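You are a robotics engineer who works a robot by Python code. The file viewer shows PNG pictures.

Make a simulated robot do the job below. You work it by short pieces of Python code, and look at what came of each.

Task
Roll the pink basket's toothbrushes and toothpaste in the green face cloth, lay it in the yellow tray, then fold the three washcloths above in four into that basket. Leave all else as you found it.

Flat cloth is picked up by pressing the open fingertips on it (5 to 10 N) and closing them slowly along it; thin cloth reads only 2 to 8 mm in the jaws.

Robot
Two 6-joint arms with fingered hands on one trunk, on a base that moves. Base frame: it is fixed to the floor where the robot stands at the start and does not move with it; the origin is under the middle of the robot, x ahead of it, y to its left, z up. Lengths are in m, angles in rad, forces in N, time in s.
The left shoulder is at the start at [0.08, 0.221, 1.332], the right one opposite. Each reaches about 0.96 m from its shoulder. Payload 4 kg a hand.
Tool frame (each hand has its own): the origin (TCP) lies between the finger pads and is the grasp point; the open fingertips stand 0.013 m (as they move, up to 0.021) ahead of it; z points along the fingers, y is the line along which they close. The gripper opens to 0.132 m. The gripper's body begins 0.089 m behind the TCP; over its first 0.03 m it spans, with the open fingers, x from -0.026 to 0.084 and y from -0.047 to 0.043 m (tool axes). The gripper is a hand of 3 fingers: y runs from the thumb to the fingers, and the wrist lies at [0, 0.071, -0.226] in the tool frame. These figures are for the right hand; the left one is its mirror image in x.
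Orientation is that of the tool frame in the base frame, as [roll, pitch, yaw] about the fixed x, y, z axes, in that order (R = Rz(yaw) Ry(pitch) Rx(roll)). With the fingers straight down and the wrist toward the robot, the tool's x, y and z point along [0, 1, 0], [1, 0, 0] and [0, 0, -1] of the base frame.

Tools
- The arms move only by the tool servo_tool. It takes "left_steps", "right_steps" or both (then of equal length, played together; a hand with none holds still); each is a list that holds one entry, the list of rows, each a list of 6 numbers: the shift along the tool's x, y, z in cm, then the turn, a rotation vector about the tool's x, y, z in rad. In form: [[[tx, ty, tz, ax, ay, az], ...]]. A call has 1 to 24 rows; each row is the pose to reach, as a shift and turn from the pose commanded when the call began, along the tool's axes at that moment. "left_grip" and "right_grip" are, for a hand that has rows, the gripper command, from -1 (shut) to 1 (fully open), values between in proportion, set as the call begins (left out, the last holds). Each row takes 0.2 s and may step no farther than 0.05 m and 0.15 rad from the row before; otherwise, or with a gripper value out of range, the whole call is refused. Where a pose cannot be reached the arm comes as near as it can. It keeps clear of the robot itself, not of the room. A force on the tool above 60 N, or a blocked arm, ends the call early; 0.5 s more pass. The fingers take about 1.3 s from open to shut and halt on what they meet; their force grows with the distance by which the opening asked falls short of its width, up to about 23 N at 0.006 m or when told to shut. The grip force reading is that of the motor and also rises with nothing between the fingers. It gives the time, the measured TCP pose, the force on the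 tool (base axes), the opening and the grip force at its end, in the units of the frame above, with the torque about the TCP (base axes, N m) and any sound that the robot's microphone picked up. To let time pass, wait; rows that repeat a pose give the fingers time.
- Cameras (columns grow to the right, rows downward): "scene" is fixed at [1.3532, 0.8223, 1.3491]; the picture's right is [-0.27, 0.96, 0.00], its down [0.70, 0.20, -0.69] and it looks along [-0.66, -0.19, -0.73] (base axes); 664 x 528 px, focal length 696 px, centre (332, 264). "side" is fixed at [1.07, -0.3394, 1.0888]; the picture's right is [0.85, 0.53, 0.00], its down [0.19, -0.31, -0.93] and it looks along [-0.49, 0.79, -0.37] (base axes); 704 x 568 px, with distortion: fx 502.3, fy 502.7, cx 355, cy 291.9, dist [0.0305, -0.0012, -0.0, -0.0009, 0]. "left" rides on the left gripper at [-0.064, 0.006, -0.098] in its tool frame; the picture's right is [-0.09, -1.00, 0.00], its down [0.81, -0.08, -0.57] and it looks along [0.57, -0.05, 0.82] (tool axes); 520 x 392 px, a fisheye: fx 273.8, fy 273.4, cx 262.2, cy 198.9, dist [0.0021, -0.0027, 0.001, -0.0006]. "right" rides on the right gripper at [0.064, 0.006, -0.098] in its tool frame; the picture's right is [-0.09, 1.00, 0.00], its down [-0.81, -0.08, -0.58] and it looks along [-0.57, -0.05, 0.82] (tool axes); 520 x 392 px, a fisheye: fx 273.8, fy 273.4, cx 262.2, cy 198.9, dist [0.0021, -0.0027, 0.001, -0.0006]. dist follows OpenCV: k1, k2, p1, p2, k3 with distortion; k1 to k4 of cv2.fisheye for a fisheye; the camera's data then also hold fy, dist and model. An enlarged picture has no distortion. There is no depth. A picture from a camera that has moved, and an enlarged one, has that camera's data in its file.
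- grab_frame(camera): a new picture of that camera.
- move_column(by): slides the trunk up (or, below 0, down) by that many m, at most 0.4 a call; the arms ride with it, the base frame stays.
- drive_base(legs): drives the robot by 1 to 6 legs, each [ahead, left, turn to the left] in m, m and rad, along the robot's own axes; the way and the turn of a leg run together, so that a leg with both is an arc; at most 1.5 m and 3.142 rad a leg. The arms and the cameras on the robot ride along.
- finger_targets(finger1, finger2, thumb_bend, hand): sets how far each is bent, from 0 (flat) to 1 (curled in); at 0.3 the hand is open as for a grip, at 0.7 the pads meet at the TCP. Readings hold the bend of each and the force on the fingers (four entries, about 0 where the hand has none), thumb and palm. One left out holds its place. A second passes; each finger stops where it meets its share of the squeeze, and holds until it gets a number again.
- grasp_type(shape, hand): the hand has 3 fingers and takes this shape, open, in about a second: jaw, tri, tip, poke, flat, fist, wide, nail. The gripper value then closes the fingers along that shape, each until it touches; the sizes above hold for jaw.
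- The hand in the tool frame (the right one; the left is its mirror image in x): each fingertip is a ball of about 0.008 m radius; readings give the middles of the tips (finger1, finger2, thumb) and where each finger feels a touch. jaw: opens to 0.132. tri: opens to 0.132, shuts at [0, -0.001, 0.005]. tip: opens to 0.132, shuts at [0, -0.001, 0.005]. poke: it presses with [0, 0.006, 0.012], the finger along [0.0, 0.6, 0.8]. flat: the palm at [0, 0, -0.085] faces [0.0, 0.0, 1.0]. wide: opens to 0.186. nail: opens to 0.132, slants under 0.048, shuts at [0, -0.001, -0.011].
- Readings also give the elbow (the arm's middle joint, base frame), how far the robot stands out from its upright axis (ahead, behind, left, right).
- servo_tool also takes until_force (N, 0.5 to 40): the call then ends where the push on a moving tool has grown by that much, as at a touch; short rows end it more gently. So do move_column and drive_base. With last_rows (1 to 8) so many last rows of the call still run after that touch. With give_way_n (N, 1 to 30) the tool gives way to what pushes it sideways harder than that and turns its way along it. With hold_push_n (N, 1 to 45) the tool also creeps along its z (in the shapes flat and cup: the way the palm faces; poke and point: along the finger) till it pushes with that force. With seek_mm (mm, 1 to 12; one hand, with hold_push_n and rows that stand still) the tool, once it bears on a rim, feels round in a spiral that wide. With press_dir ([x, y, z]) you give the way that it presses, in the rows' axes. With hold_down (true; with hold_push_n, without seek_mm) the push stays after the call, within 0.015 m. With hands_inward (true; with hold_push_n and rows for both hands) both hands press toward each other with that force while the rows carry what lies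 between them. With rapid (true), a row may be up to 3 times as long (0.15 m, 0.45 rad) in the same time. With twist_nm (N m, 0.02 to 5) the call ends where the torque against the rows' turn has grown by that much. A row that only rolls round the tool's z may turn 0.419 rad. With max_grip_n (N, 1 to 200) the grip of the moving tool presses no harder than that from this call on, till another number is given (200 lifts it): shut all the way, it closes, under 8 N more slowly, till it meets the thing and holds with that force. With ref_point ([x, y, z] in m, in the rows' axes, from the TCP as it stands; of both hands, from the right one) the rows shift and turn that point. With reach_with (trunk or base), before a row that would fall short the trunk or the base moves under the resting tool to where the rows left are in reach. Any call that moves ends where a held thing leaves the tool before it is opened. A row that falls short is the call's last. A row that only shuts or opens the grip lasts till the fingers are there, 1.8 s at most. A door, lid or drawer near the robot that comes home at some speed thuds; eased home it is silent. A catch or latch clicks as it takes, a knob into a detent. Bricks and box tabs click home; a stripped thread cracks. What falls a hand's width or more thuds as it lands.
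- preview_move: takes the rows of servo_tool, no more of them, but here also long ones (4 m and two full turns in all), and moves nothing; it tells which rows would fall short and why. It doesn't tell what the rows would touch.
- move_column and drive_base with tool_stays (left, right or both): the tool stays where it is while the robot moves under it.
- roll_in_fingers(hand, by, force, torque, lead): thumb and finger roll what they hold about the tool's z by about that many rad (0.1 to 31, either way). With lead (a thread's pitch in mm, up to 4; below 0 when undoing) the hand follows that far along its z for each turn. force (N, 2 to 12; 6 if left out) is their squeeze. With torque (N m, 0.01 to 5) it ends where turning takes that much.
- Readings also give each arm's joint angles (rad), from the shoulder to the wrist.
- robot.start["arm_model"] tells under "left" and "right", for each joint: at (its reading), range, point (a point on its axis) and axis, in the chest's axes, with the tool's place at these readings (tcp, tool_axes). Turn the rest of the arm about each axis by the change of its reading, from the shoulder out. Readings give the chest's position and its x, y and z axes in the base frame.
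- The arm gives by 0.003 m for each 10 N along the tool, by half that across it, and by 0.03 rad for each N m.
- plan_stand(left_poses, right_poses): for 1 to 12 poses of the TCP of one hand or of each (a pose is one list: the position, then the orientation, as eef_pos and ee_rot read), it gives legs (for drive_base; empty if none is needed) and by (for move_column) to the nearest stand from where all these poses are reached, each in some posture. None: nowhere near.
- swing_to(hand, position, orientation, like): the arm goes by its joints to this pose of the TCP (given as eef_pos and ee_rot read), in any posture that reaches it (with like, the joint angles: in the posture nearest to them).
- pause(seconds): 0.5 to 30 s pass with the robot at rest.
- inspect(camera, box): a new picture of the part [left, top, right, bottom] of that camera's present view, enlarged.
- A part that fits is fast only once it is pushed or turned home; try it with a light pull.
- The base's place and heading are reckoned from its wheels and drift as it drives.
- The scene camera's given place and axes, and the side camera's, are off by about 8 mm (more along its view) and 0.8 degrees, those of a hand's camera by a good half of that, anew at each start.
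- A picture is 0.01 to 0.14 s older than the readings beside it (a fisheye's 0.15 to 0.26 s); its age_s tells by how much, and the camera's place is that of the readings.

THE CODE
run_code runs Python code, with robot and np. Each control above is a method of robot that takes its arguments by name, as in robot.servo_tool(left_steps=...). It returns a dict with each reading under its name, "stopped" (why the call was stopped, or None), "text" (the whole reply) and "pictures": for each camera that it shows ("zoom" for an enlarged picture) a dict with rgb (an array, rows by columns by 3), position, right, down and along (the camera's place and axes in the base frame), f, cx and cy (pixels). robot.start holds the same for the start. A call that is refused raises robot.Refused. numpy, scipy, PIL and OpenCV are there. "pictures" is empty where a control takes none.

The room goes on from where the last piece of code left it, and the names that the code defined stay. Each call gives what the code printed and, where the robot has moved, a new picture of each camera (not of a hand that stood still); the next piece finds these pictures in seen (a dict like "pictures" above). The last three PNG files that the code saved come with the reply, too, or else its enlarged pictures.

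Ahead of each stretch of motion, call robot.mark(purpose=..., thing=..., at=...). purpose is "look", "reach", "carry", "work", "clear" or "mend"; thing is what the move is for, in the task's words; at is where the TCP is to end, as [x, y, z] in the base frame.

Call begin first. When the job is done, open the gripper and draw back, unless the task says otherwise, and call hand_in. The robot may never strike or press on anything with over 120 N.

Request:
begin()

```text
The code runs in /workdir/runs/start0.
time_s: 0.0
left_eef_pos: [0.2345, 0.3433, 0.6343]
left_ee_rot: [-3.139, -0.001, 1.569]
left_ft_force: [-0.5, -0.2, 0.2]
left_ft_torque: [-0.01, -0.02, 0.01]
left_width: 0.1318
left_grip_force: 0.2
left_shape: jaw
left_bend: [0.3, 0.3, 0.3]
left_finger forces: [0.0, 0.1, 0.1, 0.1, 0.0, 0.1]
left_fingertips: [[-0.0126, 0.0747, 0.0045], [0.0125, 0.0744, 0.0054], [0.0003, -0.0751, 0.0042]]
left_joint angles: [0.497, -0.295, 0.0, 1.676, -0.342, -1.993, -0.539]
left_elbow: [0.0154, 0.1847, 0.9625]
right_eef_pos: [0.3399, 0.0043, 0.6358]
right_ee_rot: [-3.14, 0.0, 1.57]
right_ft_force: [0.0, -0.4, -0.1]
right_ft_torque: [0.0, -0.02, -0.02]
right_width: 0.132
right_grip_force: 0.1
right_shape: jaw
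right_bend: [0.3, 0.3, 0.3]
right_finger forces: [0.0, 0.1, 0.0, 0.0, 0.0, 0.1]
right_fingertips: [[0.0115, 0.0736, 0.0052], [-0.0119, 0.0732, 0.0049], [0.0002, -0.074, 0.0037]]
right_joint angles: [-0.599, 0.087, 0.0, 1.3, 0.403, -1.962, 0.642]
right_elbow: [0.1361, -0.1814, 0.9637]
trunk travel left (down, up): [-0.585, 0.255]
robot x, y, heading: [-0.0007, -0.0011, 0.002]
stands out: [0.478, 0.29, 0.397, 0.32]
chest position: [0.002, 0.0011, 1.3327]
chest axes: [[1.0, 0.0, -0.0012], [0.0, 1.0, -0.0006], [0.0012, 0.0006, 1.0]]
at 0 s; pictures: scene, right, left, side
```

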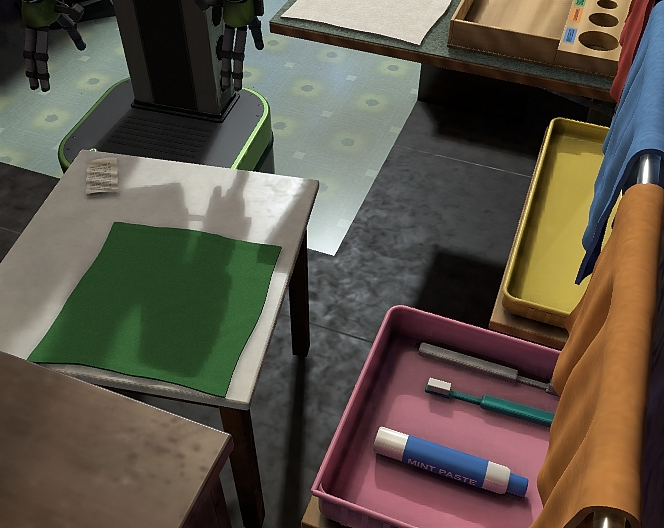

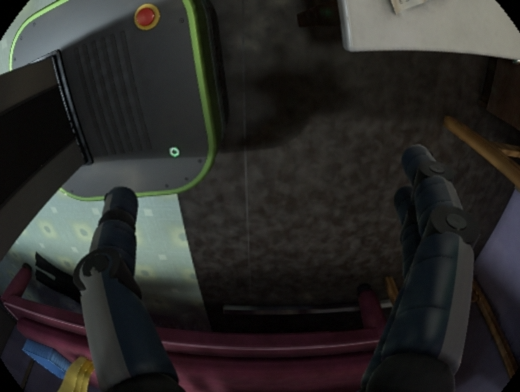

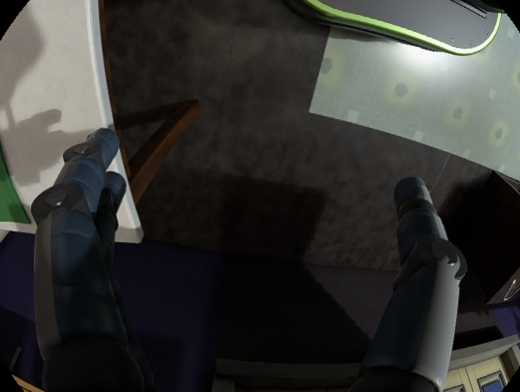

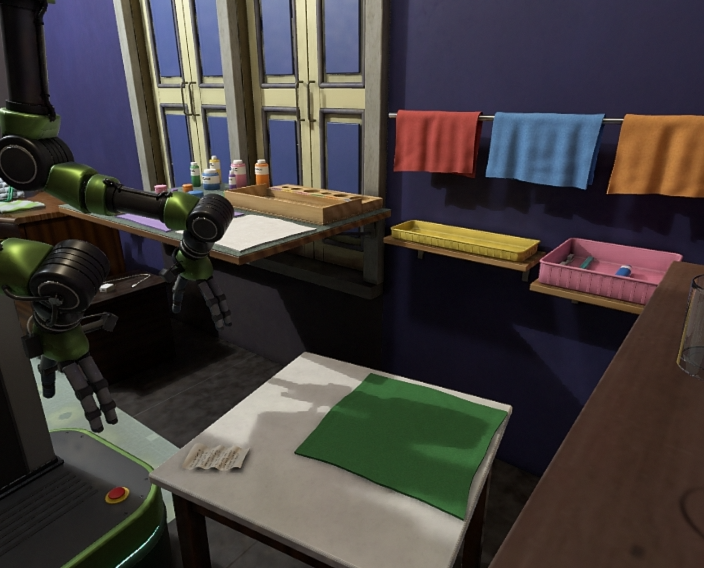

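```python
import numpy as np, cv2, json
from PIL import Image
s=robot.start
print(s.keys())
for k,v in s['pictures'].items():
    print(k,{a:(b if a!='rgb' else b.shape) for a,b in v.items()})
print(json.dumps(s['arm_model'],default=str))
print(s['text'][:3000])
r=robot.inspect(camera='side',box=[370,80,704,330])
print({a:(b if a!='rgb' else b.shape) for a,b in r['pictures']['zoom'].items()})
r=robot.inspect(camera='scene',box=[300,280,664,528])
r=robot.inspect(camera='scene',box=[0,130,340,430])
```

```text
dict_keys(['stopped', 'text', 'time_s', 'left_eef_pos', 'left_ee_rot', 'left_ft_force', 'left_ft_torque', 'left_width', 'left_grip_force', 'left_shape', 'left_bend', 'left_finger forces', 'left_fingertips', 'left_joint angles', 'left_elbow', 'right_eef_pos', 'right_ee_rot', 'right_ft_force', 'right_ft_torque', 'right_width', 'right_grip_force', 'right_shape', 'right_bend', 'right_finger forces', 'right_fingertips', 'right_joint angles', 'right_elbow', 'trunk travel left (down, up)', 'robot x, y, heading', 'stands out', 'chest position', 'chest axes', 'pictures', 'arm_model'])
scene {'position': array([1.3532, 0.8223, 1.3491]), 'right': array([-0.2711,  0.9625,  0.    ]), 'down': array([ 0.6998,  0.1971, -0.6866]), 'along': array([-0.6609, -0.1862, -0.727 ]), 'f': 695.6, 'cx': 332.0, 'cy': 264.0, 'age_s': 0.102, 'rgb': (528, 664, 3)}
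right {'position': array([0.3467, 0.0679, 0.7345]), 'right': array([ 0.9957, -0.0925, -0.0011]), 'down': array([-0.075 , -0.8144,  0.5755]), 'along': array([-0.0542, -0.5729, -0.8179]), 'f': 273.8, 'cx': 262.2, 'cy': 198.9, 'fy': 273.4, 'dist': array([ 0.0021, -0.0027,  0.001 , -0.0006]), 'model': 'fisheye', 'age_s': 0.234, 'rgb': (392, 520, 3)}
left {'position': array([0.2403, 0.2779, 0.7312]), 'right': array([-0.9957, -0.0923,  0.0017]), 'down': array([-0.0745,  0.8138,  0.5763]), 'along': array([-0.0546,  0.5738, -0.8172]), 'f': 273.8, 'cx': 262.2, 'cy': 198.9, 'fy': 273.4, 'dist': array([ 0.0021, -0.0027,  0.001 , -0.0006]), 'model': 'fisheye', 'age_s': 0.234, 'rgb': (392, 520, 3)}
side {'position': array([ 1.07  , -0.3394,  1.0888]), 'right': array([0.8496, 0.5275, 0.    ]), 'down': array([ 0.1926, -0.3103, -0.9309]), 'along': array([-0.491 ,  0.7909, -0.3652]), 'f': 502.3, 'cx': 355.0, 'cy': 291.9, 'fy': 502.7, 'dist': array([ 0.0305, -0.0012, -0.    , -0.0009,  0.    ]), 'model': 'radial', 'age_s': 0.075, 'rgb': (568, 704, 3)}
{"left": {"at": [0.49672, -0.29583, 0.0, 1.67587, -0.34243, -1.99282, -0.53861], "range": [[-1.8675, 1.8675], [-1.15192, 2.16421], [0.0, 0.0], [0.03491, 2.56563], [-2.86234, 2.86234], [-2.00713, 2.00713], [-3.00197, 3.00197]], "point": [[0.0783, 0.22, 0.104], [0.0784, 0.22, 0.0004], [0.0497, 0.2045, -0.1073], [0.0147, 0.1855, -0.3695], [0.1029, 0.2333, -0.4274], [0.3037, 0.3421, -0.4712], [0.2588, 0.3422, -0.5249]], "axis": [[-0.0012, -0.0006, 1.0], [0.4766, -0.8791, 0.0], [0.0, 0.0, 0.0], [0.4766, -0.8791, 0.0], [-0.8634, -0.468, 0.1883], [0.3933, -0.8582, -0.3298], [0.6419, -0.0005, 0.7668]], "slides": [false, false, false, false, false, false, false], "tcp": [0.2332, 0.3423, -0.6969], "tool_axes": [[0.0001, 1.0, 0.0006], [1.0, -0.0001, 0.0012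], [0.0012, 0.0006, -1.0]]}, "right": {"at": [-0.59865, 0.08692, 0.0, 1.29957, 0.40265, -1.96245, 0.6428], "range": [[-1.8675, 1.8675], [-1.15192, 2.16421], [0.0, 0.0], [0.03491, 2.56563], [-2.86234, 2.86234], [-2.00713, 2.00713], [-3.00197, 3.00197]], "point": [[0.0783, -0.2217, 0.1037], [0.0784, -0.2216, 0.0001], [0.0866, -0.2161, -0.112], [0.137, -0.1817, -0.3701], [0.2202, -0.125, -0.4273], [0.4091, 0.0039, -0.4696], [0.3642, 0.0039, -0.5233]], "axis": [[0.0012, 0.0006, -1.0], [0.5636, -0.8261, 0.0002], [0.0, 0.0, 0.0], [0.5636, -0.8261, 0.0002], [0.8123, 0.5541, -0.1819], [0.4596, -0.8002, -0.3852], [-0.6418, 0.0005, -0.7668]], "slides": [false, false, false, false, false, false, false], "tcp": [0.3387, 0.004, -0.6953], "tool_axes": [[0.0, 1.0, 0.0006], [1.0, 0.0, 0.0012], [0.0012, 0.0006, -1.0]]}}
time_s: 0.0
left_eef_pos: [0.2345, 0.3433, 0.6343]
left_ee_rot: [-3.139, -0.001, 1.569]
left_ft_force: [-0.5, -0.2, 0.2]
left_ft_torque: [-0.01, -0.02, 0.01]
left_width: 0.1318
left_grip_force: 0.2
left_shape: jaw
left_bend: [0.3, 0.3, 0.3]
left_finger forces: [0.0, 0.1, 0.1, 0.1, 0.0, 0.1]
left_fingertips: [[-0.0126, 0.0747, 0.0045], [0.0125, 0.0744, 0.0054], [0.0003, -0.0751, 0.0042]]
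left_joint angles: [0.497, -0.295, 0.0, 1.676, -0.342, -1.993, -0.539]
left_elbow: [0.0154, 0.1847, 0.9625]
right_eef_pos: [0.3399, 0.0043, 0.6358]
right_ee_rot: [-3.14, 0.0, 1.57]
right_ft_force: [0.0, -0.4, -0.1]
right_ft_torque: [0.0, -0.02, -0.02]
right_width: 0.132
right_grip_force: 0.1
right_shape: jaw
right_bend: [0.3, 0.3, 0.3]
right_finger forces: [0.0, 0.1, 0.0, 0.0, 0.0, 0.1]
right_fingertips: [[0.0115, 0.0736, 0.0052], [-0.0119, 0.0732, 0.0049], [0.0002, -0.074, 0.0037]]
right_joint angles: [-0.599, 0.087, 0.0, 1.3, 0.403, -1.962, 0.642]
right_elbow: [0.1361, -0.1814, 0.9637]
trunk travel left (down, up): [-0.585, 0.255]
robot x, y, heading: [-0.0007, -0.0011, 0.002]
stands out: [0.478, 0.29, 0.397, 0.32]
chest position: [0.002, 0.0011, 1.3327]
chest axes: [[1.0, 0.0, -0.0012], [0.0, 1.0, -0.0006], [0.0012, 0.0006, 1.0]]
{'position': array([ 1.07  , -0.3394,  1.0888]), 'right': array([0.8496, 0.5275, 0.    ]), 'down': array([ 0.1926, -0.3103, -0.9309]), 'along': array([-0.491 ,  0.7909, -0.3652]), 'f': 1072.6, 'cx': -32.2, 'cy': 468.9, 'age_s': 0.075, 'rgb': (570, 704, 3)}
at 0 s; pictures: 002_zoom.png, 003_zoom.png, 004_zoom.png
```

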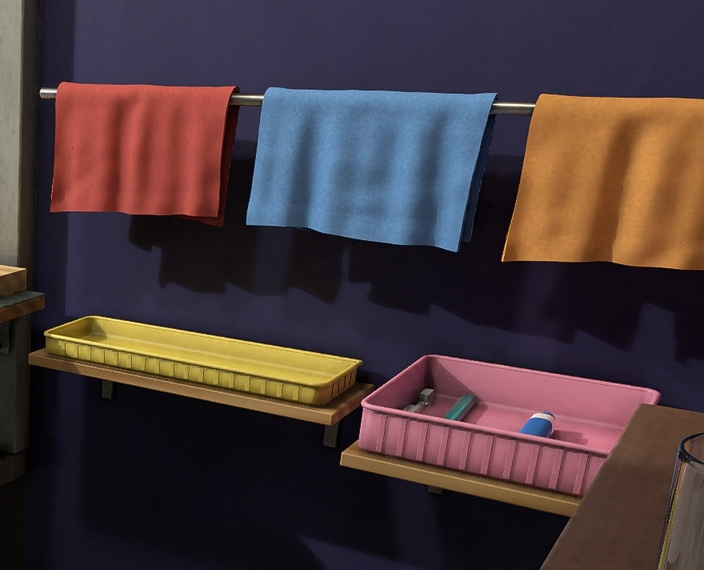

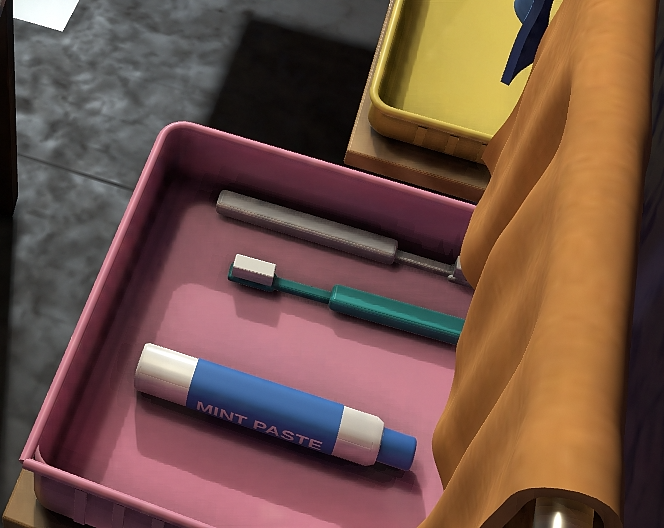

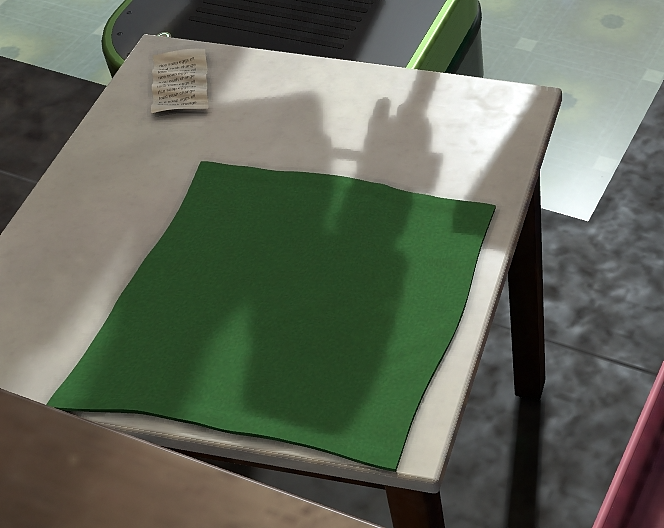

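```python
from scipy.spatial.transform import Rotation as Rot
np.set_printoptions(precision=4,suppress=True,linewidth=160)
def ray(c,u,v):
    f=c['f']; fy=c.get('fy',f); m=c.get('model',None)
    if m=='fisheye':
        K=np.array([[f,0,c['cx']],[0,fy,c['cy']],[0,0,1.]])
        xd=(u-c['cx'])/f; yd=(v-c['cy'])/fy
        td=np.hypot(xd,yd); k=c['dist']; t=td
        for _ in range(20):
            t=td/(1+k[0]*t**2+k[1]*t**4+k[2]*t**6+k[3]*t**8)
        s_=np.sin(t)/max(td,1e-9)
        d=np.array([xd*s_,yd*s_,np.cos(t)])
    elif m=='radial':
        K=np.array([[f,0,c['cx']],[0,fy,c['cy']],[0,0,1.]])
        p=cv2.undistortPoints(np.array([[[u,v]]],float),K,np.array(c['dist']))[0,0]
        d=np.array([p[0],p[1],1.])
    else:
        d=np.array([(u-c['cx'])/f,(v-c['cy'])/fy,1.])
    w=d[0]*np.array(c['right'])+d[1]*np.array(c['down'])+d[2]*np.array(c['along'])
    return np.array(c['position'],float),w/np.linalg.norm(w)
def proj(c,P):
    P=np.array(P,float)-c['position']
    x,y,z=P@c['right'],P@c['down'],P@c['along']
    f=c['f']; fy=c.get('fy',f); m=c.get('model',None)
    if m=='fisheye':
        r=np.hypot(x,y); t=np.arctan2(r,z); k=c['dist']
        td=t*(1+k[0]*t**2+k[1]*t**4+k[2]*t**6+k[3]*t**8)
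        return np.array([c['cx']+f*td*x/max(r,1e-9),c['cy']+fy*td*y/max(r,1e-9)])
    a,b=x/z,y/z
    if m=='radial':
        k1,k2,p1,p2,k3=c['dist']; r2=a*a+b*b; g=1+k1*r2+k2*r2**2+k3*r2**3
        a,b=a*g+2*p1*a*b+p2*(r2+2*a*a), b*g+p1*(r2+2*b*b)+2*p2*a*b
    return np.array([c['cx']+f*a,c['cy']+fy*b])
def tri(*obs):
    A=np.zeros((3,3));b=np.zeros(3);R=[]
    for c,u,v in obs:
        o,d=ray(c,u,v);M=np.eye(3)-np.outer(d,d);A+=M;b+=M@o;R.append((o,d))
    P=np.linalg.solve(A,b)
    e=max(np.linalg.norm((np.eye(3)-np.outer(d,d))@(P-o)) for o,d in R)
    return P,e
def onz(c,u,v,z):
    o,d=ray(c,u,v);return o+d*(z-o[2])/d[2]
def onplane(c,u,v,ax,val):
    o,d=ray(c,u,v);return o+d*(val-o[ax])/d[ax]
SC=s['pictures']['scene'];SD=s['pictures']['side']
pts={'cloth near-right':((114,222),(295,453)),'cloth near-left':((281,246),(370,373)),'cloth far-left':((225,396),(508,411)),'cloth far-right':((27,361),(464,518)),
'table near-left':((319,180),(305,352)),'table far-left':((249,404),(512,405)),'table near-right':((82,150),(150,474)),
'basket rim near-front':((392,307),(540,261)),
'tray rim far-front':((503,298),(523,253)),'tray rim near-front':((553,118),(392,228))}
for k,(a,b) in pts.items():
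    print(k,*tri((SC,*a),(SD,*b)))
def zoom(cam,box,name=None):
    r=robot.inspect(camera=cam,box=list(box)); z=r['pictures']['zoom']
    return z
z1=zoom('side',[270,340,530,550])
z2=zoom('side',[520,220,704,330])
z3=zoom('side',[375,200,555,300])
for z in (z1,z2,z3): print(z['f'],z['cx'],z['cy'],z['rgb'].shape)
```

```text
cloth near-right [0.6019 0.2125 0.5103] 0.003760674898254424
cloth near-left [0.578  0.5133 0.5103] 0.0031575576674940957
cloth far-left [0.8809 0.5319 0.51  ] 0.0033030952449921674
cloth far-right [0.9028 0.2302 0.5097] 0.0027290791682139494
table near-left [0.3875 0.5243 0.5046] 0.003276476267460469
table far-left [0.8799 0.5668 0.5033] 0.00306881720867211
table near-right [0.4282 0.0506 0.5066] 0.0032082420009596803
basket rim near-front [0.8608 0.7521 0.7549] 0.002031973284364424
tray rim far-front [0.7959 0.8707 0.7328] 0.0033438258327237167
tray rim near-front [0.4205 0.9042 0.7377] 0.002680689055143615
1363.8 230.2 -127.6 (570, 704, 3)
1962.4 -642.8 350.5 (570, 704, 3)
1973.1 -78.7 448.9 (570, 704, 3)
at 0 s; pictures: 005_zoom.png, 006_zoom.png, 007_zoom.png
```

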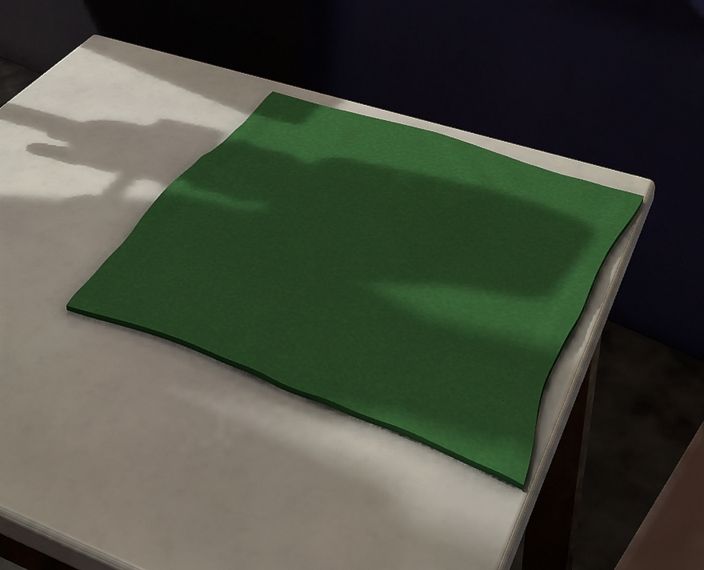

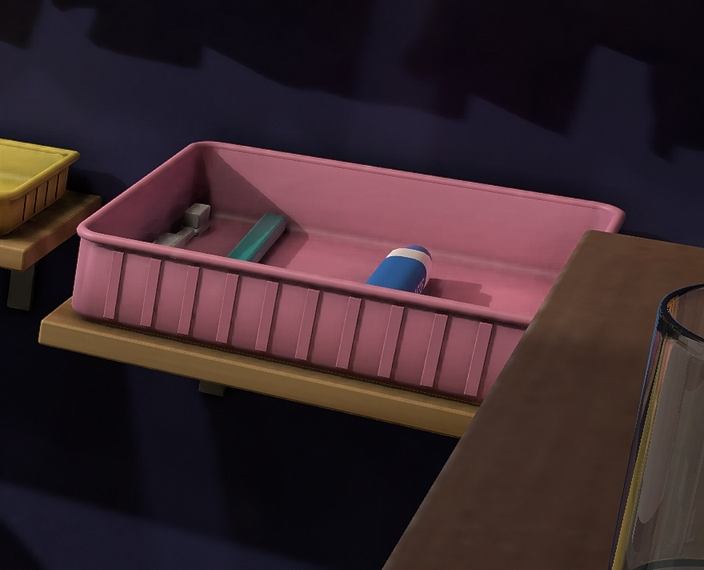

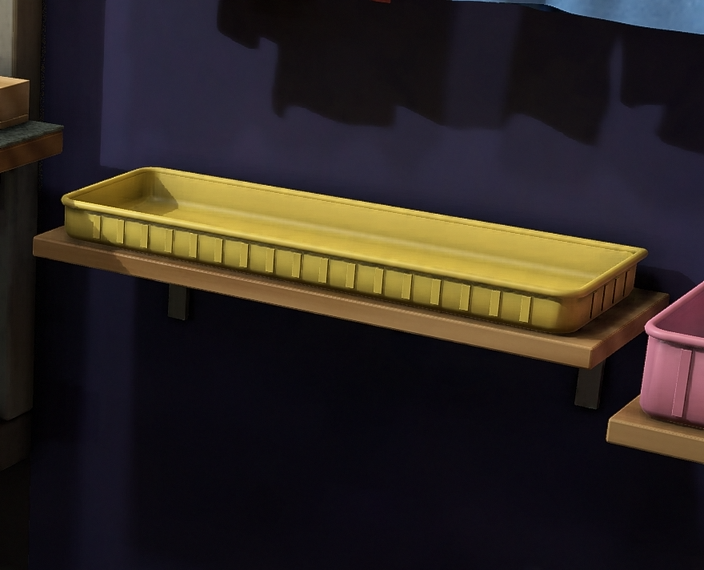

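```python
z4=zoom('side',[375,90,555,210])
z5=zoom('side',[530,90,704,220])
z6=zoom('scene',[480,0,664,330])
for z in (z4,z5,z6): print(z['f'],z['cx'],z['cy'],z['rgb'].shape)
```

```text
1974.1 -78.5 839.2 (570, 704, 3)
2070.4 -716.3 843.2 (570, 704, 3)
1113.0 132.8 422.4 (528, 664, 3)
at 0 s; pictures: 008_zoom.png, 009_zoom.png, 010_zoom.png
```

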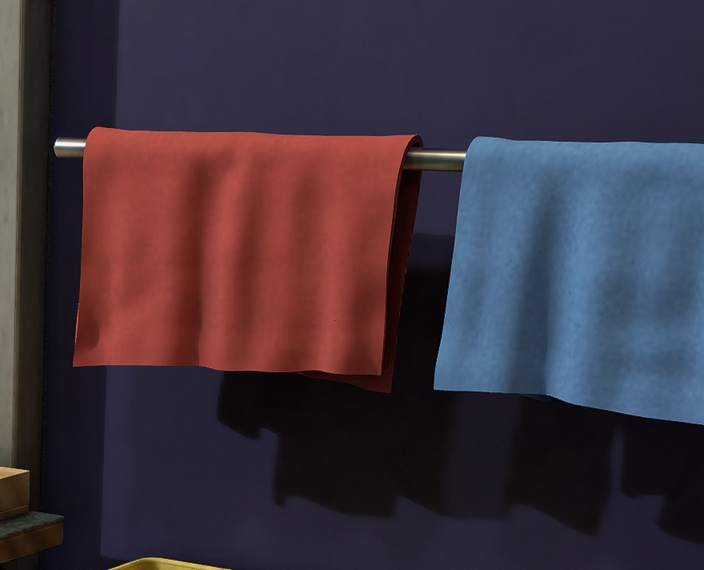

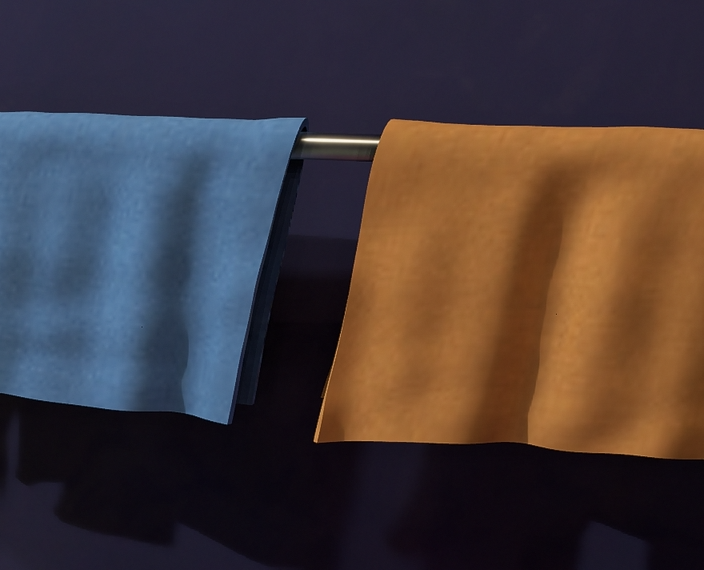

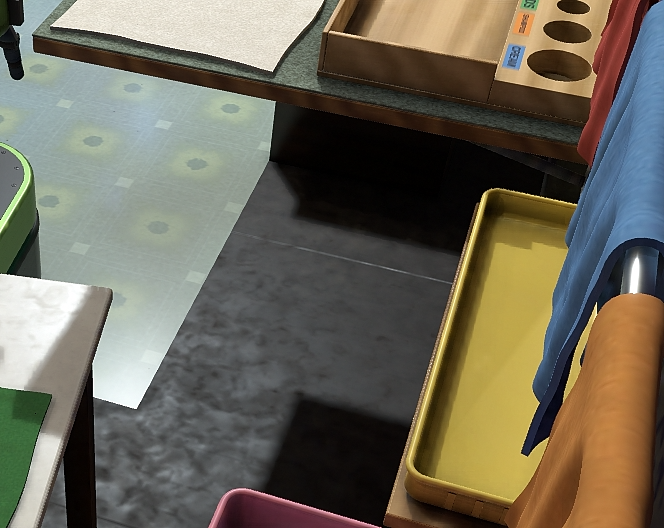

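```python
def T(name,*obs):
    P,e=tri(*obs); print(name,P,round(e,4)); return P
T('blue top right',(z6,640,238),(z5,304,118))
T('orange top left',(z6,638,294),(z5,392,120))
T('rail mid gap',(z6,640,268),(z5,338,147))
T('blue front bottom right',(z6,524,455),(z5,231,424))
T('orange bottom left',(SC,555,378),(z5,317,442))
T('desk front corner',(SC,270,22),(SD,240,257))
T('desk back corner',(z6,590,130),(z4,62,516))
T('paper corner',(z6,275,71),(SD,238,250))
T('organizer corner top',(z6,325,31),(SD,322,208))
T('counter corner',(SC,231,437),(z2,588,230))
T('basket rim far-front corner',(SC,313,491),(SD,655,285))
T('basket rim near-front corner',(SC,392,308),(z2,79,232))
T('pink shelf corner', (SC,302,520),(SD,640,310))
T('yellow shelf far-front corner',(SC,490,320),(z3,590,347))
print('counter edge')
for u,v in [(231,437),(0,353),(180,527)]: print(onz(SC,u,v,0.85))
for u,v in [(588,230),(385,570),(704,243)]: print(onz(z2,u,v,0.85))
print(onz(SD,490,568,0.85))
print('rail')
for z,u,v in [(z4,55,148),(z4,435,160),(z5,338,147)]:
    o,d=ray(z,u,v); print(o,d)
print(onz(SC,610,520,1.06),onz(SC,648,168,1.06))
```

```text
blue top right [0.9156 0.9296 1.048 ] 0.0025
orange top left [0.9571 0.9273 1.0484] 0.0032
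rail mid gap [0.9313 0.9313 1.0377] 0.0073
blue front bottom right [0.905  0.919  0.8884] 0.0038
orange bottom left [0.9678 0.9133 0.8695] 0.0189
desk front corner [0.3051 0.4164 0.7635] 0.0038
desk back corner [0.3688 0.9856 0.7759] 0.0091
paper corner [0.0806 0.6471 0.6633] 0.0199
organizer corner top [0.3069 0.7244 0.8141] 0.0021
counter corner [1.0934 0.6592 0.8206] 0.0032
basket rim far-front corner [1.0814 0.7288 0.7476] 0.0027
basket rim near-front corner [0.8616 0.7523 0.7541] 0.0021
pink shelf corner [1.0764 0.7191 0.6919] 0.0132
yellow shelf far-front corner [0.8081 0.8618 0.7043] 0.003
counter edge
[1.1044 0.6683 0.85  ]
[1.0825 0.4423 0.85  ]
[1.1827 0.6594 0.85  ]
[1.0933 0.545  0.85  ]
[1.0575 0.1859 0.85  ]
[1.132  0.5498 0.85  ]
[ 1.0261 -0.1303  0.85  ]
rail
[ 1.07   -0.3394  1.0888] [-0.4719  0.8809 -0.037 ]
[ 1.07   -0.3394  1.0888] [-0.3088  0.9502 -0.0412]
[ 1.07   -0.3394  1.0888] [-0.1051  0.9935 -0.0445]
[1.2022 0.9023 1.06  ] [0.9505 0.9247 1.06  ]
at 0 s; pictures: none, as the robot has not moved
```

```python
RC=s['pictures']['right'];LC=s['pictures']['left']
es=T('estop',(SD,117,493),(RC,146,16))
T('led',(SC,93,151),(RC,174,152))
T('table corner nr',(SD,150,474),(RC,344,50),(SC,82,150))
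zb=es[2]-0.015
print('base outline scene')
for u,v in [(60,160),(62,145),(85,110),(125,80),(245,88),(265,100),(272,125),(268,145),(250,168)]: print(onz(SC,u,v,zb))
print('right cam')
for u,v in [(215,30),(218,100),(214,150),(200,183),(175,195),(100,200),(60,190),(10,60),(30,10)]: print(onz(RC,u,v,zb))
print('column')
for u,v in [(133,108),(222,122),(238,100)]: print(onz(SC,u,v,zb+0.01))
print('legs')
print(onz(SC,301,356,0),onz(SC,252,527,0),onz(LC,195,102,0),onz(RC,300,20,0))
def ori(Rm): return Rot.from_matrix(Rm).as_euler('xyz').tolist()
def Rm(rpy): return Rot.from_euler('xyz',rpy).as_matrix()
D=[np.pi,0,np.pi/2]
for name,kw in [('tube L',dict(left_poses=[[1.0,0.83,0.72,np.pi,0,np.pi]])),('tube R',dict(right_poses=[[1.0,0.83,0.72,np.pi,0,np.pi]])),
   ('tube L2',dict(left_poses=[[1.0,0.83,0.72,np.pi,0,-np.pi/2]])),('tube L3',dict(left_poses=[[1.0,0.83,0.72,np.pi,0,np.pi/2]])),
   ('table',dict(left_poses=[[0.6,0.47,0.51]+D,[0.88,0.47,0.51]+D],right_poses=[[0.6,0.27,0.51]+D,[0.88,0.27,0.51]+D]))]:
    try:
        r=robot.plan_stand(**kw); print(name,r['text'])
    except Exception as e: print(name,'ERR',e)
```

```text
estop [0.1585 0.1315 0.2672] 0.0018
led [ 0.1599 -0.1339  0.2728] 0.004
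table corner nr [0.4191 0.0497 0.5   ] 0.007
base outline scene
[ 0.1945 -0.2178  0.2522]
[ 0.1378 -0.2458  0.2522]
[-0.0195 -0.2681  0.2522]
[-0.1861 -0.2331  0.2522]
[-0.2409  0.1156  0.2522]
[-0.1992  0.1907  0.2522]
[-0.0925  0.2484  0.2522]
[-0.0067  0.2672  0.2522]
[0.0945 0.2552 0.2522]
right cam
[0.2684 0.08   0.2522]
[ 0.2559 -0.0466  0.2522]
[ 0.232  -0.1451  0.2522]
[ 0.1881 -0.2171  0.2522]
[ 0.124  -0.2418  0.2522]
[-0.0822 -0.2367  0.2522]
[-0.203  -0.1939  0.2522]
[-0.2155  0.1636  0.2522]
[-0.1161  0.2467  0.2522]
column
[-0.051  -0.137   0.2622]
[-0.0561  0.121   0.2622]
[-0.1648  0.1246  0.2622]
legs
[0.4356 0.4874 0.    ] [0.8539 0.5182 0.    ] [0.4057 0.4829 0.    ] [0.4433 0.0919 0.    ]
tube L legs: None
by: None
tube R legs: None
by: None
tube L2 legs: None
by: None
tube L3 legs: None
by: None
table legs: None
by: None
at 0 s; pictures: scene, side
```

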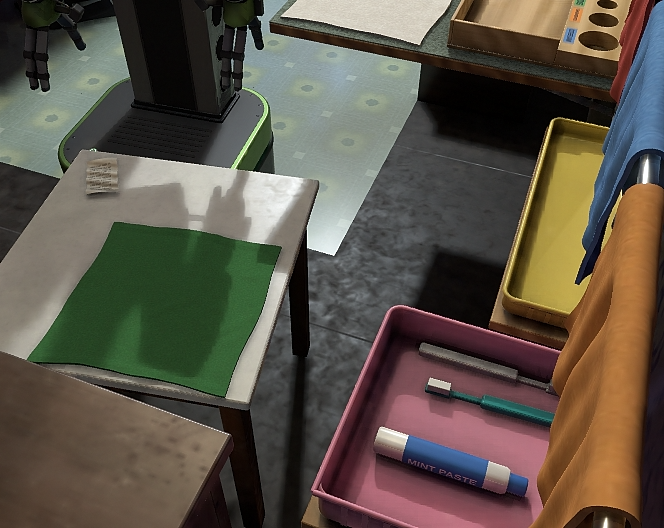

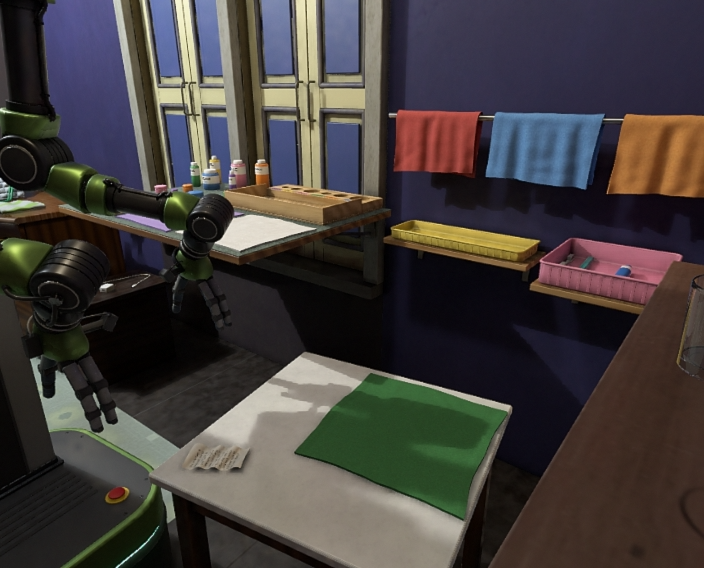

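```python
AM=s['arm_model']
def rotm(a,t):
    a=np.array(a,float);n=np.linalg.norm(a)
    if n<1e-9: return np.eye(3)
    x,y,z=a/n;c=np.cos(t);s_=np.sin(t);C=1-c
    return np.array([[c+x*x*C,x*y*C-z*s_,x*z*C+y*s_],[y*x*C+z*s_,c+y*y*C,y*z*C-x*s_],[z*x*C-y*s_,z*y*C+x*s_,c+z*z*C]])
def fk(h,q):
    m=AM[h];R=np.eye(3);t=np.zeros(3);pts=[];axs=[]
    for i in range(7):
        p=np.array(m['point'][i]);a=np.array(m['axis'][i])
        pts.append(R@p+t);axs.append(R@a)
        Ri=rotm(a,q[i]-m['at'][i]);t=R@(p-Ri@p)+t;R=R@Ri
    return R@np.array(m['tcp'])+t,R@np.array(m['tool_axes']).T,np.array(pts),np.array(axs)
for h in ('left','right'):
    p,R,pts,axs=fk(h,np.zeros(7));print(h,p,'\n',R,'\n',pts,'\n',axs)
z=zoom('side',[375,100,415,130])
z=zoom('side',[0,120,260,330])
z=zoom('side',[0,380,230,568])
```

```text
left [ 0.1704  0.2206 -0.9348] 
 [[ 0.0001  0.7653  0.6437]
 [ 1.     -0.0005  0.0004]
 [ 0.0006  0.6437 -0.7653]] 
 [[ 0.0783  0.22    0.104 ]
 [ 0.0784  0.22    0.0004]
 [ 0.0786  0.2201 -0.1121]
 [ 0.1169  0.2203 -0.3746]
 [ 0.079   0.2203 -0.484 ]
 [ 0.0793  0.2204 -0.7166]
 [ 0.0794  0.2205 -0.7866]] 
 [[-0.0012 -0.0006  1.    ]
 [ 0.0001 -1.     -0.0006]
 [ 0.      0.      0.    ]
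 [ 0.0001 -1.     -0.0006]
 [-0.0012 -0.0006  1.    ]
 [ 0.     -1.     -0.0006]
 [-0.0012 -0.0006  1.    ]]
right [ 0.1705 -0.2211 -0.935 ] 
 [[-0.      0.7652  0.6438]
 [ 1.     -0.0003  0.0004]
 [ 0.0005  0.6438 -0.7652]] 
 [[ 0.0783 -0.2217  0.1037]
 [ 0.0784 -0.2216  0.0001]
 [ 0.0785 -0.2216 -0.1124]
 [ 0.1169 -0.2214 -0.3749]
 [ 0.0791 -0.2213 -0.4843]
 [ 0.0794 -0.2212 -0.7169]
 [ 0.0795 -0.2212 -0.7869]] 
 [[ 0.0012  0.0006 -1.    ]
 [ 0.0001 -1.     -0.0006]
 [ 0.      0.      0.    ]
 [ 0.0001 -1.     -0.0006]
 [ 0.0013  0.0005 -1.    ]
 [-0.     -1.     -0.0006]
 [ 0.0014  0.0006 -0.9999]]
at 0 s; pictures: 017_zoom.png, 018_zoom.png, 019_zoom.png
```

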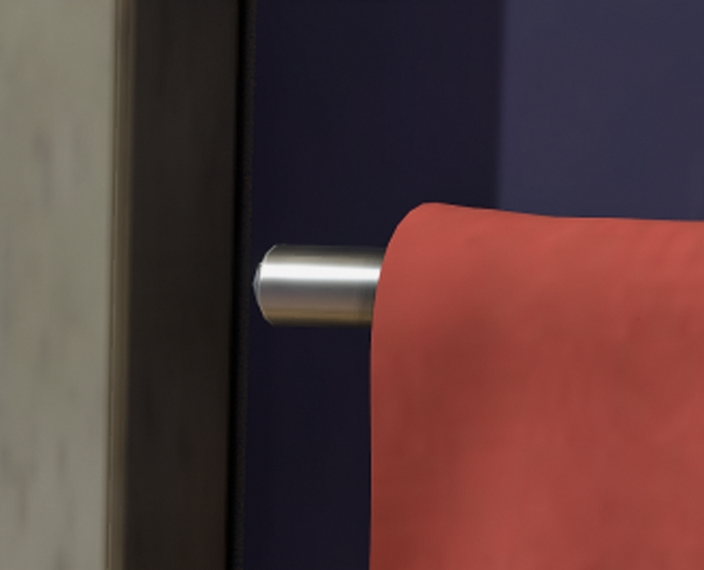

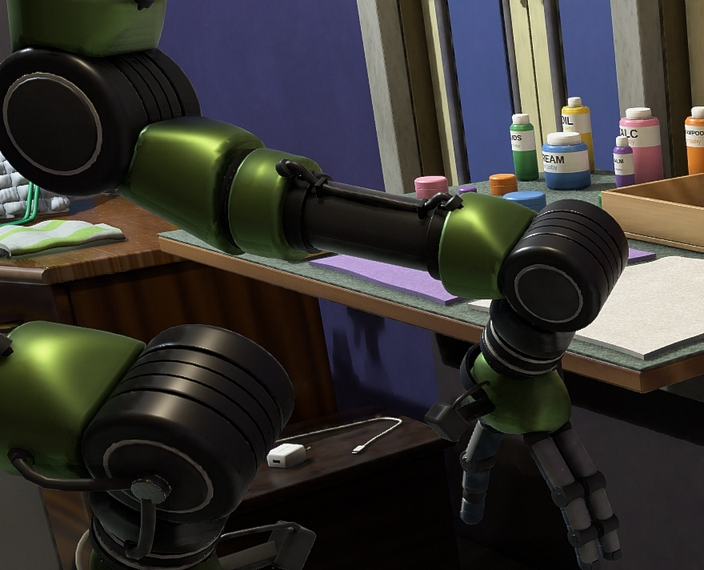

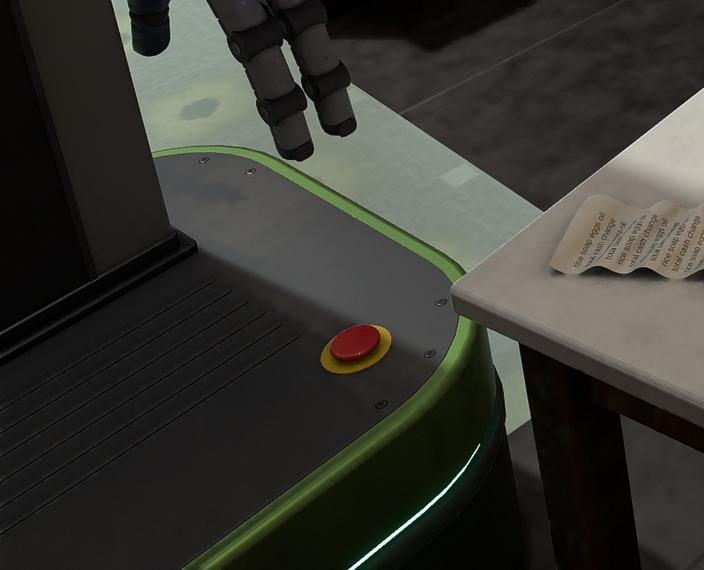

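```python
print('basket rim (side z2)')
for u,v in [(79,232),(200,143),(625,210),(300,272),(525,322)]: print(onz(z2,u,v,0.753))
zb1=zoom('scene',[300,280,664,528])
print('basket rim (scene)')
for u,v in [(172,124),(160,137),(22,460),(190,124),(470,208),(200,524)]: print(onz(zb1,u,v,0.753))
print('items')
T('tube cap',(zb1,415,452),(z2,420,250))
T('teal neck?',(zb1,455,328),(z2,268,225))
T('grey head',(zb1,458,266),(z2,195,210))
for n,u,v,zz in [('grey end',219,200,0.708),('grey neck',396,250,0.708),('grey head',458,272,0.708),('teal head',230,270,0.706),('teal neck',335,297,0.708),('teal',460,330,0.708),('tube tail',140,368,0.716),('tube shoulder',380,440,0.716),('tube cap',415,453,0.716)]: print(n,onz(zb1,u,v,zz))
print('tray rim')
for u,v in [(62,200),(150,168),(647,251),(567,296)]: print(onz(z3,u,v,0.735))
for u,v in [(484,192),(407,465),(420,483),(510,505),(570,205)]: print(onz(z6,u,v,0.735))
print('shelf'); 
for u,v in [(34,237),(590,347),(668,294)]: print(onz(z3,u,v,0.705))
for u,v in [(41,320),(475,410)]: print(onz(z2,u,v,0.697))
print('desk')
for u,v in [(240,257),(60,207),(391,210)]: print(onz(SD,u,v,0.767))
print('bottles')
for u,v in [(195,185),(212,191),(238,187),(262,186),(160,192)]: print(onz(SD,u,v,0.767))
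print('legs', onz(SC,301,356,0), onz(LC,195,102,0))
print('floor-wall')
for u,v in [(200,345),(330,408),(510,465),(560,485)]: print(onz(SD,u,v,0))
for u,v in [(140,245),(250,262),(390,270)]: print(onz(LC,u,v,0))
```

```text
basket rim (side z2)
[0.8634 0.7514 0.753 ]
[0.8856 0.9826 0.753 ]
[1.1196 0.9585 0.753 ]
[0.9773 0.7426 0.753 ]
[1.0813 0.7198 0.753 ]
basket rim (scene)
[0.8552 0.7541 0.753 ]
[0.8672 0.7493 0.753 ]
[1.0867 0.7285 0.753 ]
[0.8523 0.7647 0.753 ]
[0.8703 0.9329 0.753 ]
[1.0944 0.8195 0.753 ]
items
tube cap [1.0195 0.9186 0.7253] 0.0041
teal neck? [0.9359 0.9347 0.7217] 0.0032
grey head [0.8941 0.9335 0.7242] 0.0022
grey end [0.8701 0.7902 0.708 ]
grey neck [0.8778 0.9    0.708 ]
grey head [0.8837 0.937  0.708 ]
teal head [0.9177 0.8061 0.706 ]
teal neck [0.9208 0.8688 0.708 ]
teal [0.9234 0.9406 0.708 ]
tube tail [1.0012 0.7701 0.716 ]
tube shoulder [1.008  0.9024 0.716 ]
tube cap [1.0103 0.9209 0.716 ]
tray rim
[0.4207 0.8996 0.735 ]
[0.4314 1.0234 0.735 ]
[0.8125 0.983  0.735 ]
[0.7949 0.8528 0.735 ]
[0.4173 0.9028 0.735 ]
[0.7818 0.87   0.735 ]
[0.7966 0.8809 0.735 ]
[0.8    0.9444 0.735 ]
[0.4168 0.9812 0.735 ]
shelf
[0.3998 0.8969 0.705 ]
[0.8122 0.8535 0.705 ]
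[0.8275 0.994  0.705 ]
[0.8489 0.7548 0.697 ]
[1.0688 0.7381 0.697 ]
desk
[0.3226 0.401  0.767 ]
[-0.4879  0.4837  0.767 ]
[0.375  0.9848 0.767 ]
bottles
[-0.4621  0.9794  0.767 ]
[-0.3138  0.9243  0.767 ]
[-0.2956  1.0352  0.767 ]
[-0.2358  1.1     0.767 ]
[-0.4498  0.8117  0.767 ]
legs [0.4356 0.4874 0.    ] [0.4057 0.4829 0.    ]
floor-wall
[-0.6504  1.062   0.    ]
[0.1522 0.9623 0.    ]
[0.8085 1.0085 0.    ]
[0.9586 1.0014 0.    ]
[0.6641 1.0648 0.    ]
[0.2114 1.103  0.    ]
[-0.4235  1.1327  0.    ]
at 0 s; pictures: 020_zoom.png
```

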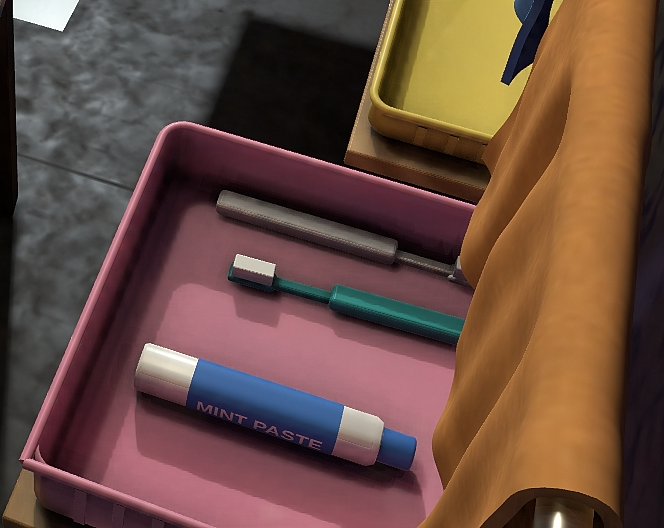

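```python
za=zoom('scene',[200,150,360,380])
zb_=zoom('left',[60,0,520,260])
zc=zoom('right',[0,0,420,240])
```

```text
at 0 s; pictures: 021_zoom.png, 022_zoom.png, 023_zoom.png
```

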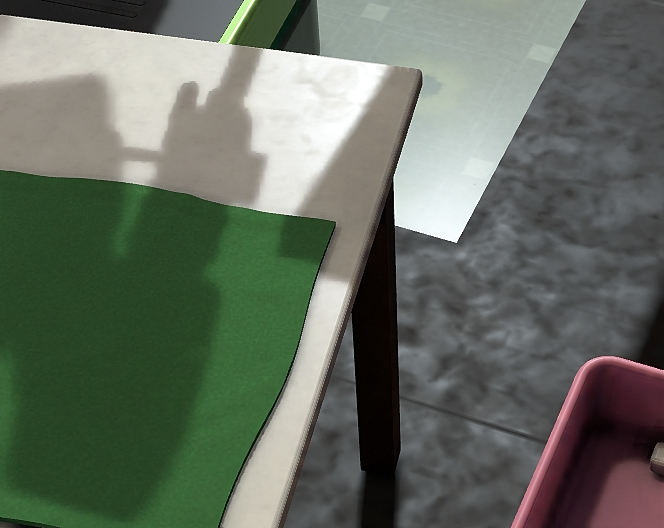

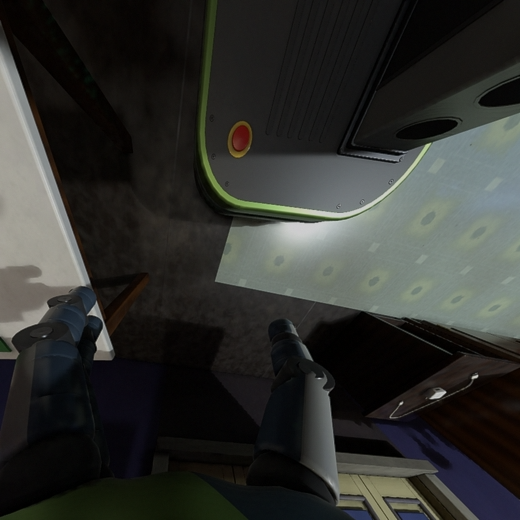

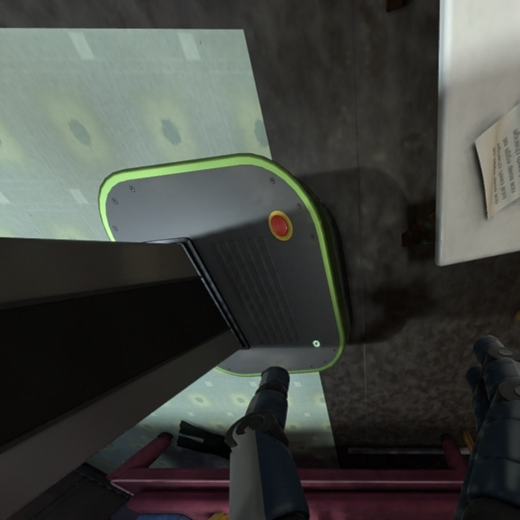

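```python
zd=zoom('side',[200,170,420,330])
ze=zoom('scene',[230,0,480,140])
zf=zoom('scene',[40,40,290,200])
```

```text
at 0 s; pictures: 024_zoom.png, 025_zoom.png, 026_zoom.png
```

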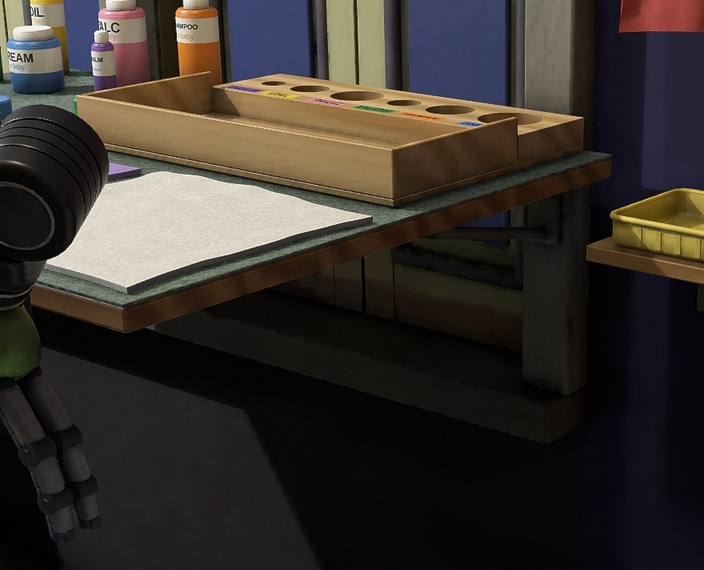

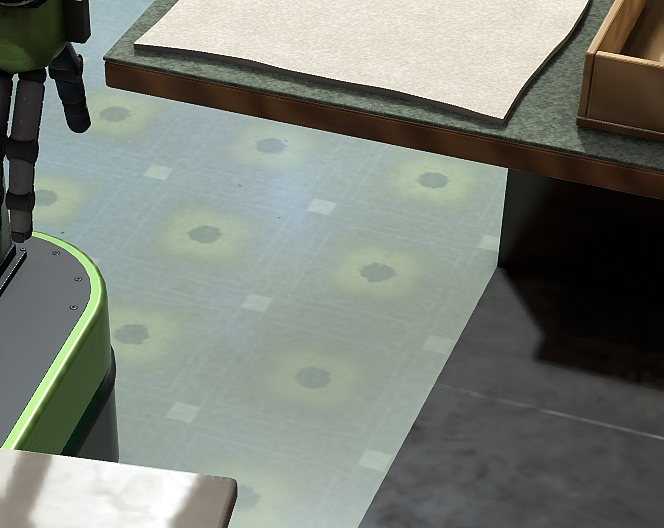

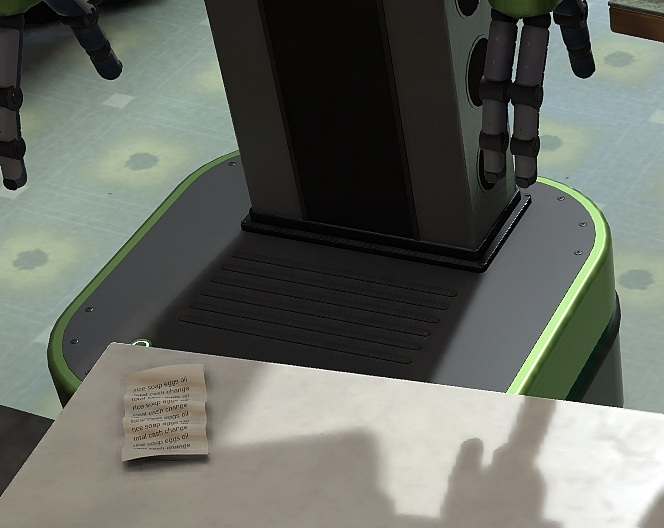

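```python
def tips(r,h):
    R=Rm(r[h+'_ee_rot']);p=np.array(r[h+'_eef_pos'])
    return np.array([p+R@np.array(t) for t in r[h+'_fingertips']])
for h in ('left','right'):
    for t in tips(s,h): print(h,t,'zf',proj(zf,t),'zd',proj(zd,t),'side',proj(SD,t))
T('desk corner top',(zd,124,309),(ze,105,58))
T('desk corner bottom',(zd,125,331),(ze,106,88))
T('pad corner',(zd,128,287),(ze,135,43))
T('pad corner2',(zd,372,216),(ze,505,119))
T('organizer corner bottom',(zd,393,205),(ze,578,124))
print('leg NL', [onz(za,u,v,0) for u,v in [(361,470),(391,474),(400,462)]], [onz(zb_,u,v,0) for u,v in [(149,273),(147,283),(138,274)]],[onz(zc,u,v,0) for u,v in [(387,12),(402,8)]])
print('leg NR',[onz(zb_,u,v,0) for u,v in [(132,152),(131,138),(118,152)]],[onz(zc,u,v,0) for u,v in [(402,232),(404,247)]])
T('estop',(zb_,240,137),(zc,280,225),(SD,117,492))
print('base top')
for u,v in [(206,20),(198,120),(200,160),(215,195),(240,212),(300,220),(345,220),(385,198),(428,148)]: print(onz(zb_,u,v,0.255))
for u,v in [(98,200),(110,175),(135,166),(245,153),(280,165),(310,195),(330,240),(344,330),(340,358),(320,372),(240,375)]: print(onz(zc,u,v,0.255))
print('skirt')
for u,v in [(195,170),(205,200),(230,218),(300,224)]: print(onz(zb_,u,v,0.1))
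for u,v in [(320,195),(340,235),(352,320),(350,343)]: print(onz(zc,u,v,0.1))
print('column')
for u,v in [(242,228),(486,272),(531,197)]: print(onz(zf,u,v,0.26))
for u,v in [(339,154),(402,162)]: print(onz(zb_,u,v,0.26))
print('cabinet', onz(ze,499,267,0), onz(zb_,362,311,0))
```

```text
left [0.3092 0.3306 0.6296] zf [506.1707 174.1749] zd [ 54.3096 528.5429] side [217.1687 326.281 ]
left [0.3089 0.3557 0.6287] zf [539.7851 180.3944] zd [ 81.7466 516.1218] side [225.7894 322.3866]
left [0.1594 0.3437 0.6303] zf [594.9208  71.0874] zd [-81.6751 473.6883] side [174.3573 309.1555]
right [0.4135 0.0157 0.6305] zf [ 30.7116 184.9487] zd [-279.6789  816.1171] side [111.0806 417.0478]
right [ 0.4131 -0.0077  0.6308] zf [  1.3498 179.2436] zd [-325.8655  840.6373] side [ 96.2472 424.9154]
right [0.2659 0.0046 0.6322] zf [122.1785  75.9599] zd [-475.0598  734.6804] side [ 48.5276 391.7493]
desk corner top [0.3034 0.4149 0.7625] 0.0041
desk corner bottom [0.3041 0.4146 0.7446] 0.0016
pad corner [0.2922 0.4321 0.7708] 0.003
pad corner2 [0.3199 0.6797 0.7703] 0.0023
organizer corner bottom [0.3099 0.7233 0.7686] 0.0019
leg NL [array([0.4374, 0.4671, 0.    ]), array([0.4338, 0.4985, 0.    ]), array([0.4168, 0.503 , 0.    ])] [array([0.3931, 0.4772, 0.    ]), array([0.4046, 0.5237, 0.    ]), array([0.4431, 0.4862, 0.    ])] [array([0.4091, 0.4732, 0.    ]), array([0.4403, 0.4744, 0.    ])]
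leg NR [array([0.4291, 0.1104, 0.    ]), array([0.4289, 0.0815, 0.    ]), array([0.4732, 0.1145, 0.    ])] [array([0.439 , 0.1122, 0.    ]), array([0.4456, 0.0719, 0.    ])]
estop [0.1535 0.1329 0.2649] 0.0043
base top
[0.2338 0.0186 0.255 ]
[0.2333 0.1155 0.255 ]
[0.2221 0.167  0.255 ]
[0.1798 0.2188 0.255 ]
[0.1133 0.2438 0.255 ]
[-0.0398  0.2453  0.255 ]
[-0.1513  0.235   0.255 ]
[-0.2162  0.1873  0.255 ]
[-0.2398  0.1071  0.255 ]
[-0.1892  0.2014  0.255 ]
[-0.1336  0.2298  0.255 ]
[-0.0774  0.2357  0.255 ]
[0.1303 0.2317 0.255 ]
[0.1864 0.2123 0.255 ]
[0.229  0.1695 0.255 ]
[0.2511 0.0977 0.255 ]
[ 0.2422 -0.105   0.255 ]
[ 0.2121 -0.1937  0.255 ]
[ 0.135 -0.24   0.255]
[-0.1359 -0.2273  0.255 ]
skirt
[0.2277 0.1517 0.1   ]
[0.1887 0.2139 0.1   ]
[0.1001 0.2508 0.1   ]
[-0.1365  0.2451  0.1   ]
[0.2165 0.2    0.1   ]
[0.2512 0.1158 0.1   ]
[ 0.2447 -0.1264  0.1   ]
[ 0.2217 -0.2153  0.1   ]
column
[-0.0592 -0.1474  0.26  ]
[-0.0554  0.1238  0.26  ]
[-0.1936  0.119   0.26  ]
[-0.0606  0.1334  0.26  ]
[-0.1997  0.1318  0.26  ]
cabinet [-0.6952  0.5511  0.    ] [-0.7127  0.5684  0.    ]
at 0 s; pictures: none, as the robot has not moved
```

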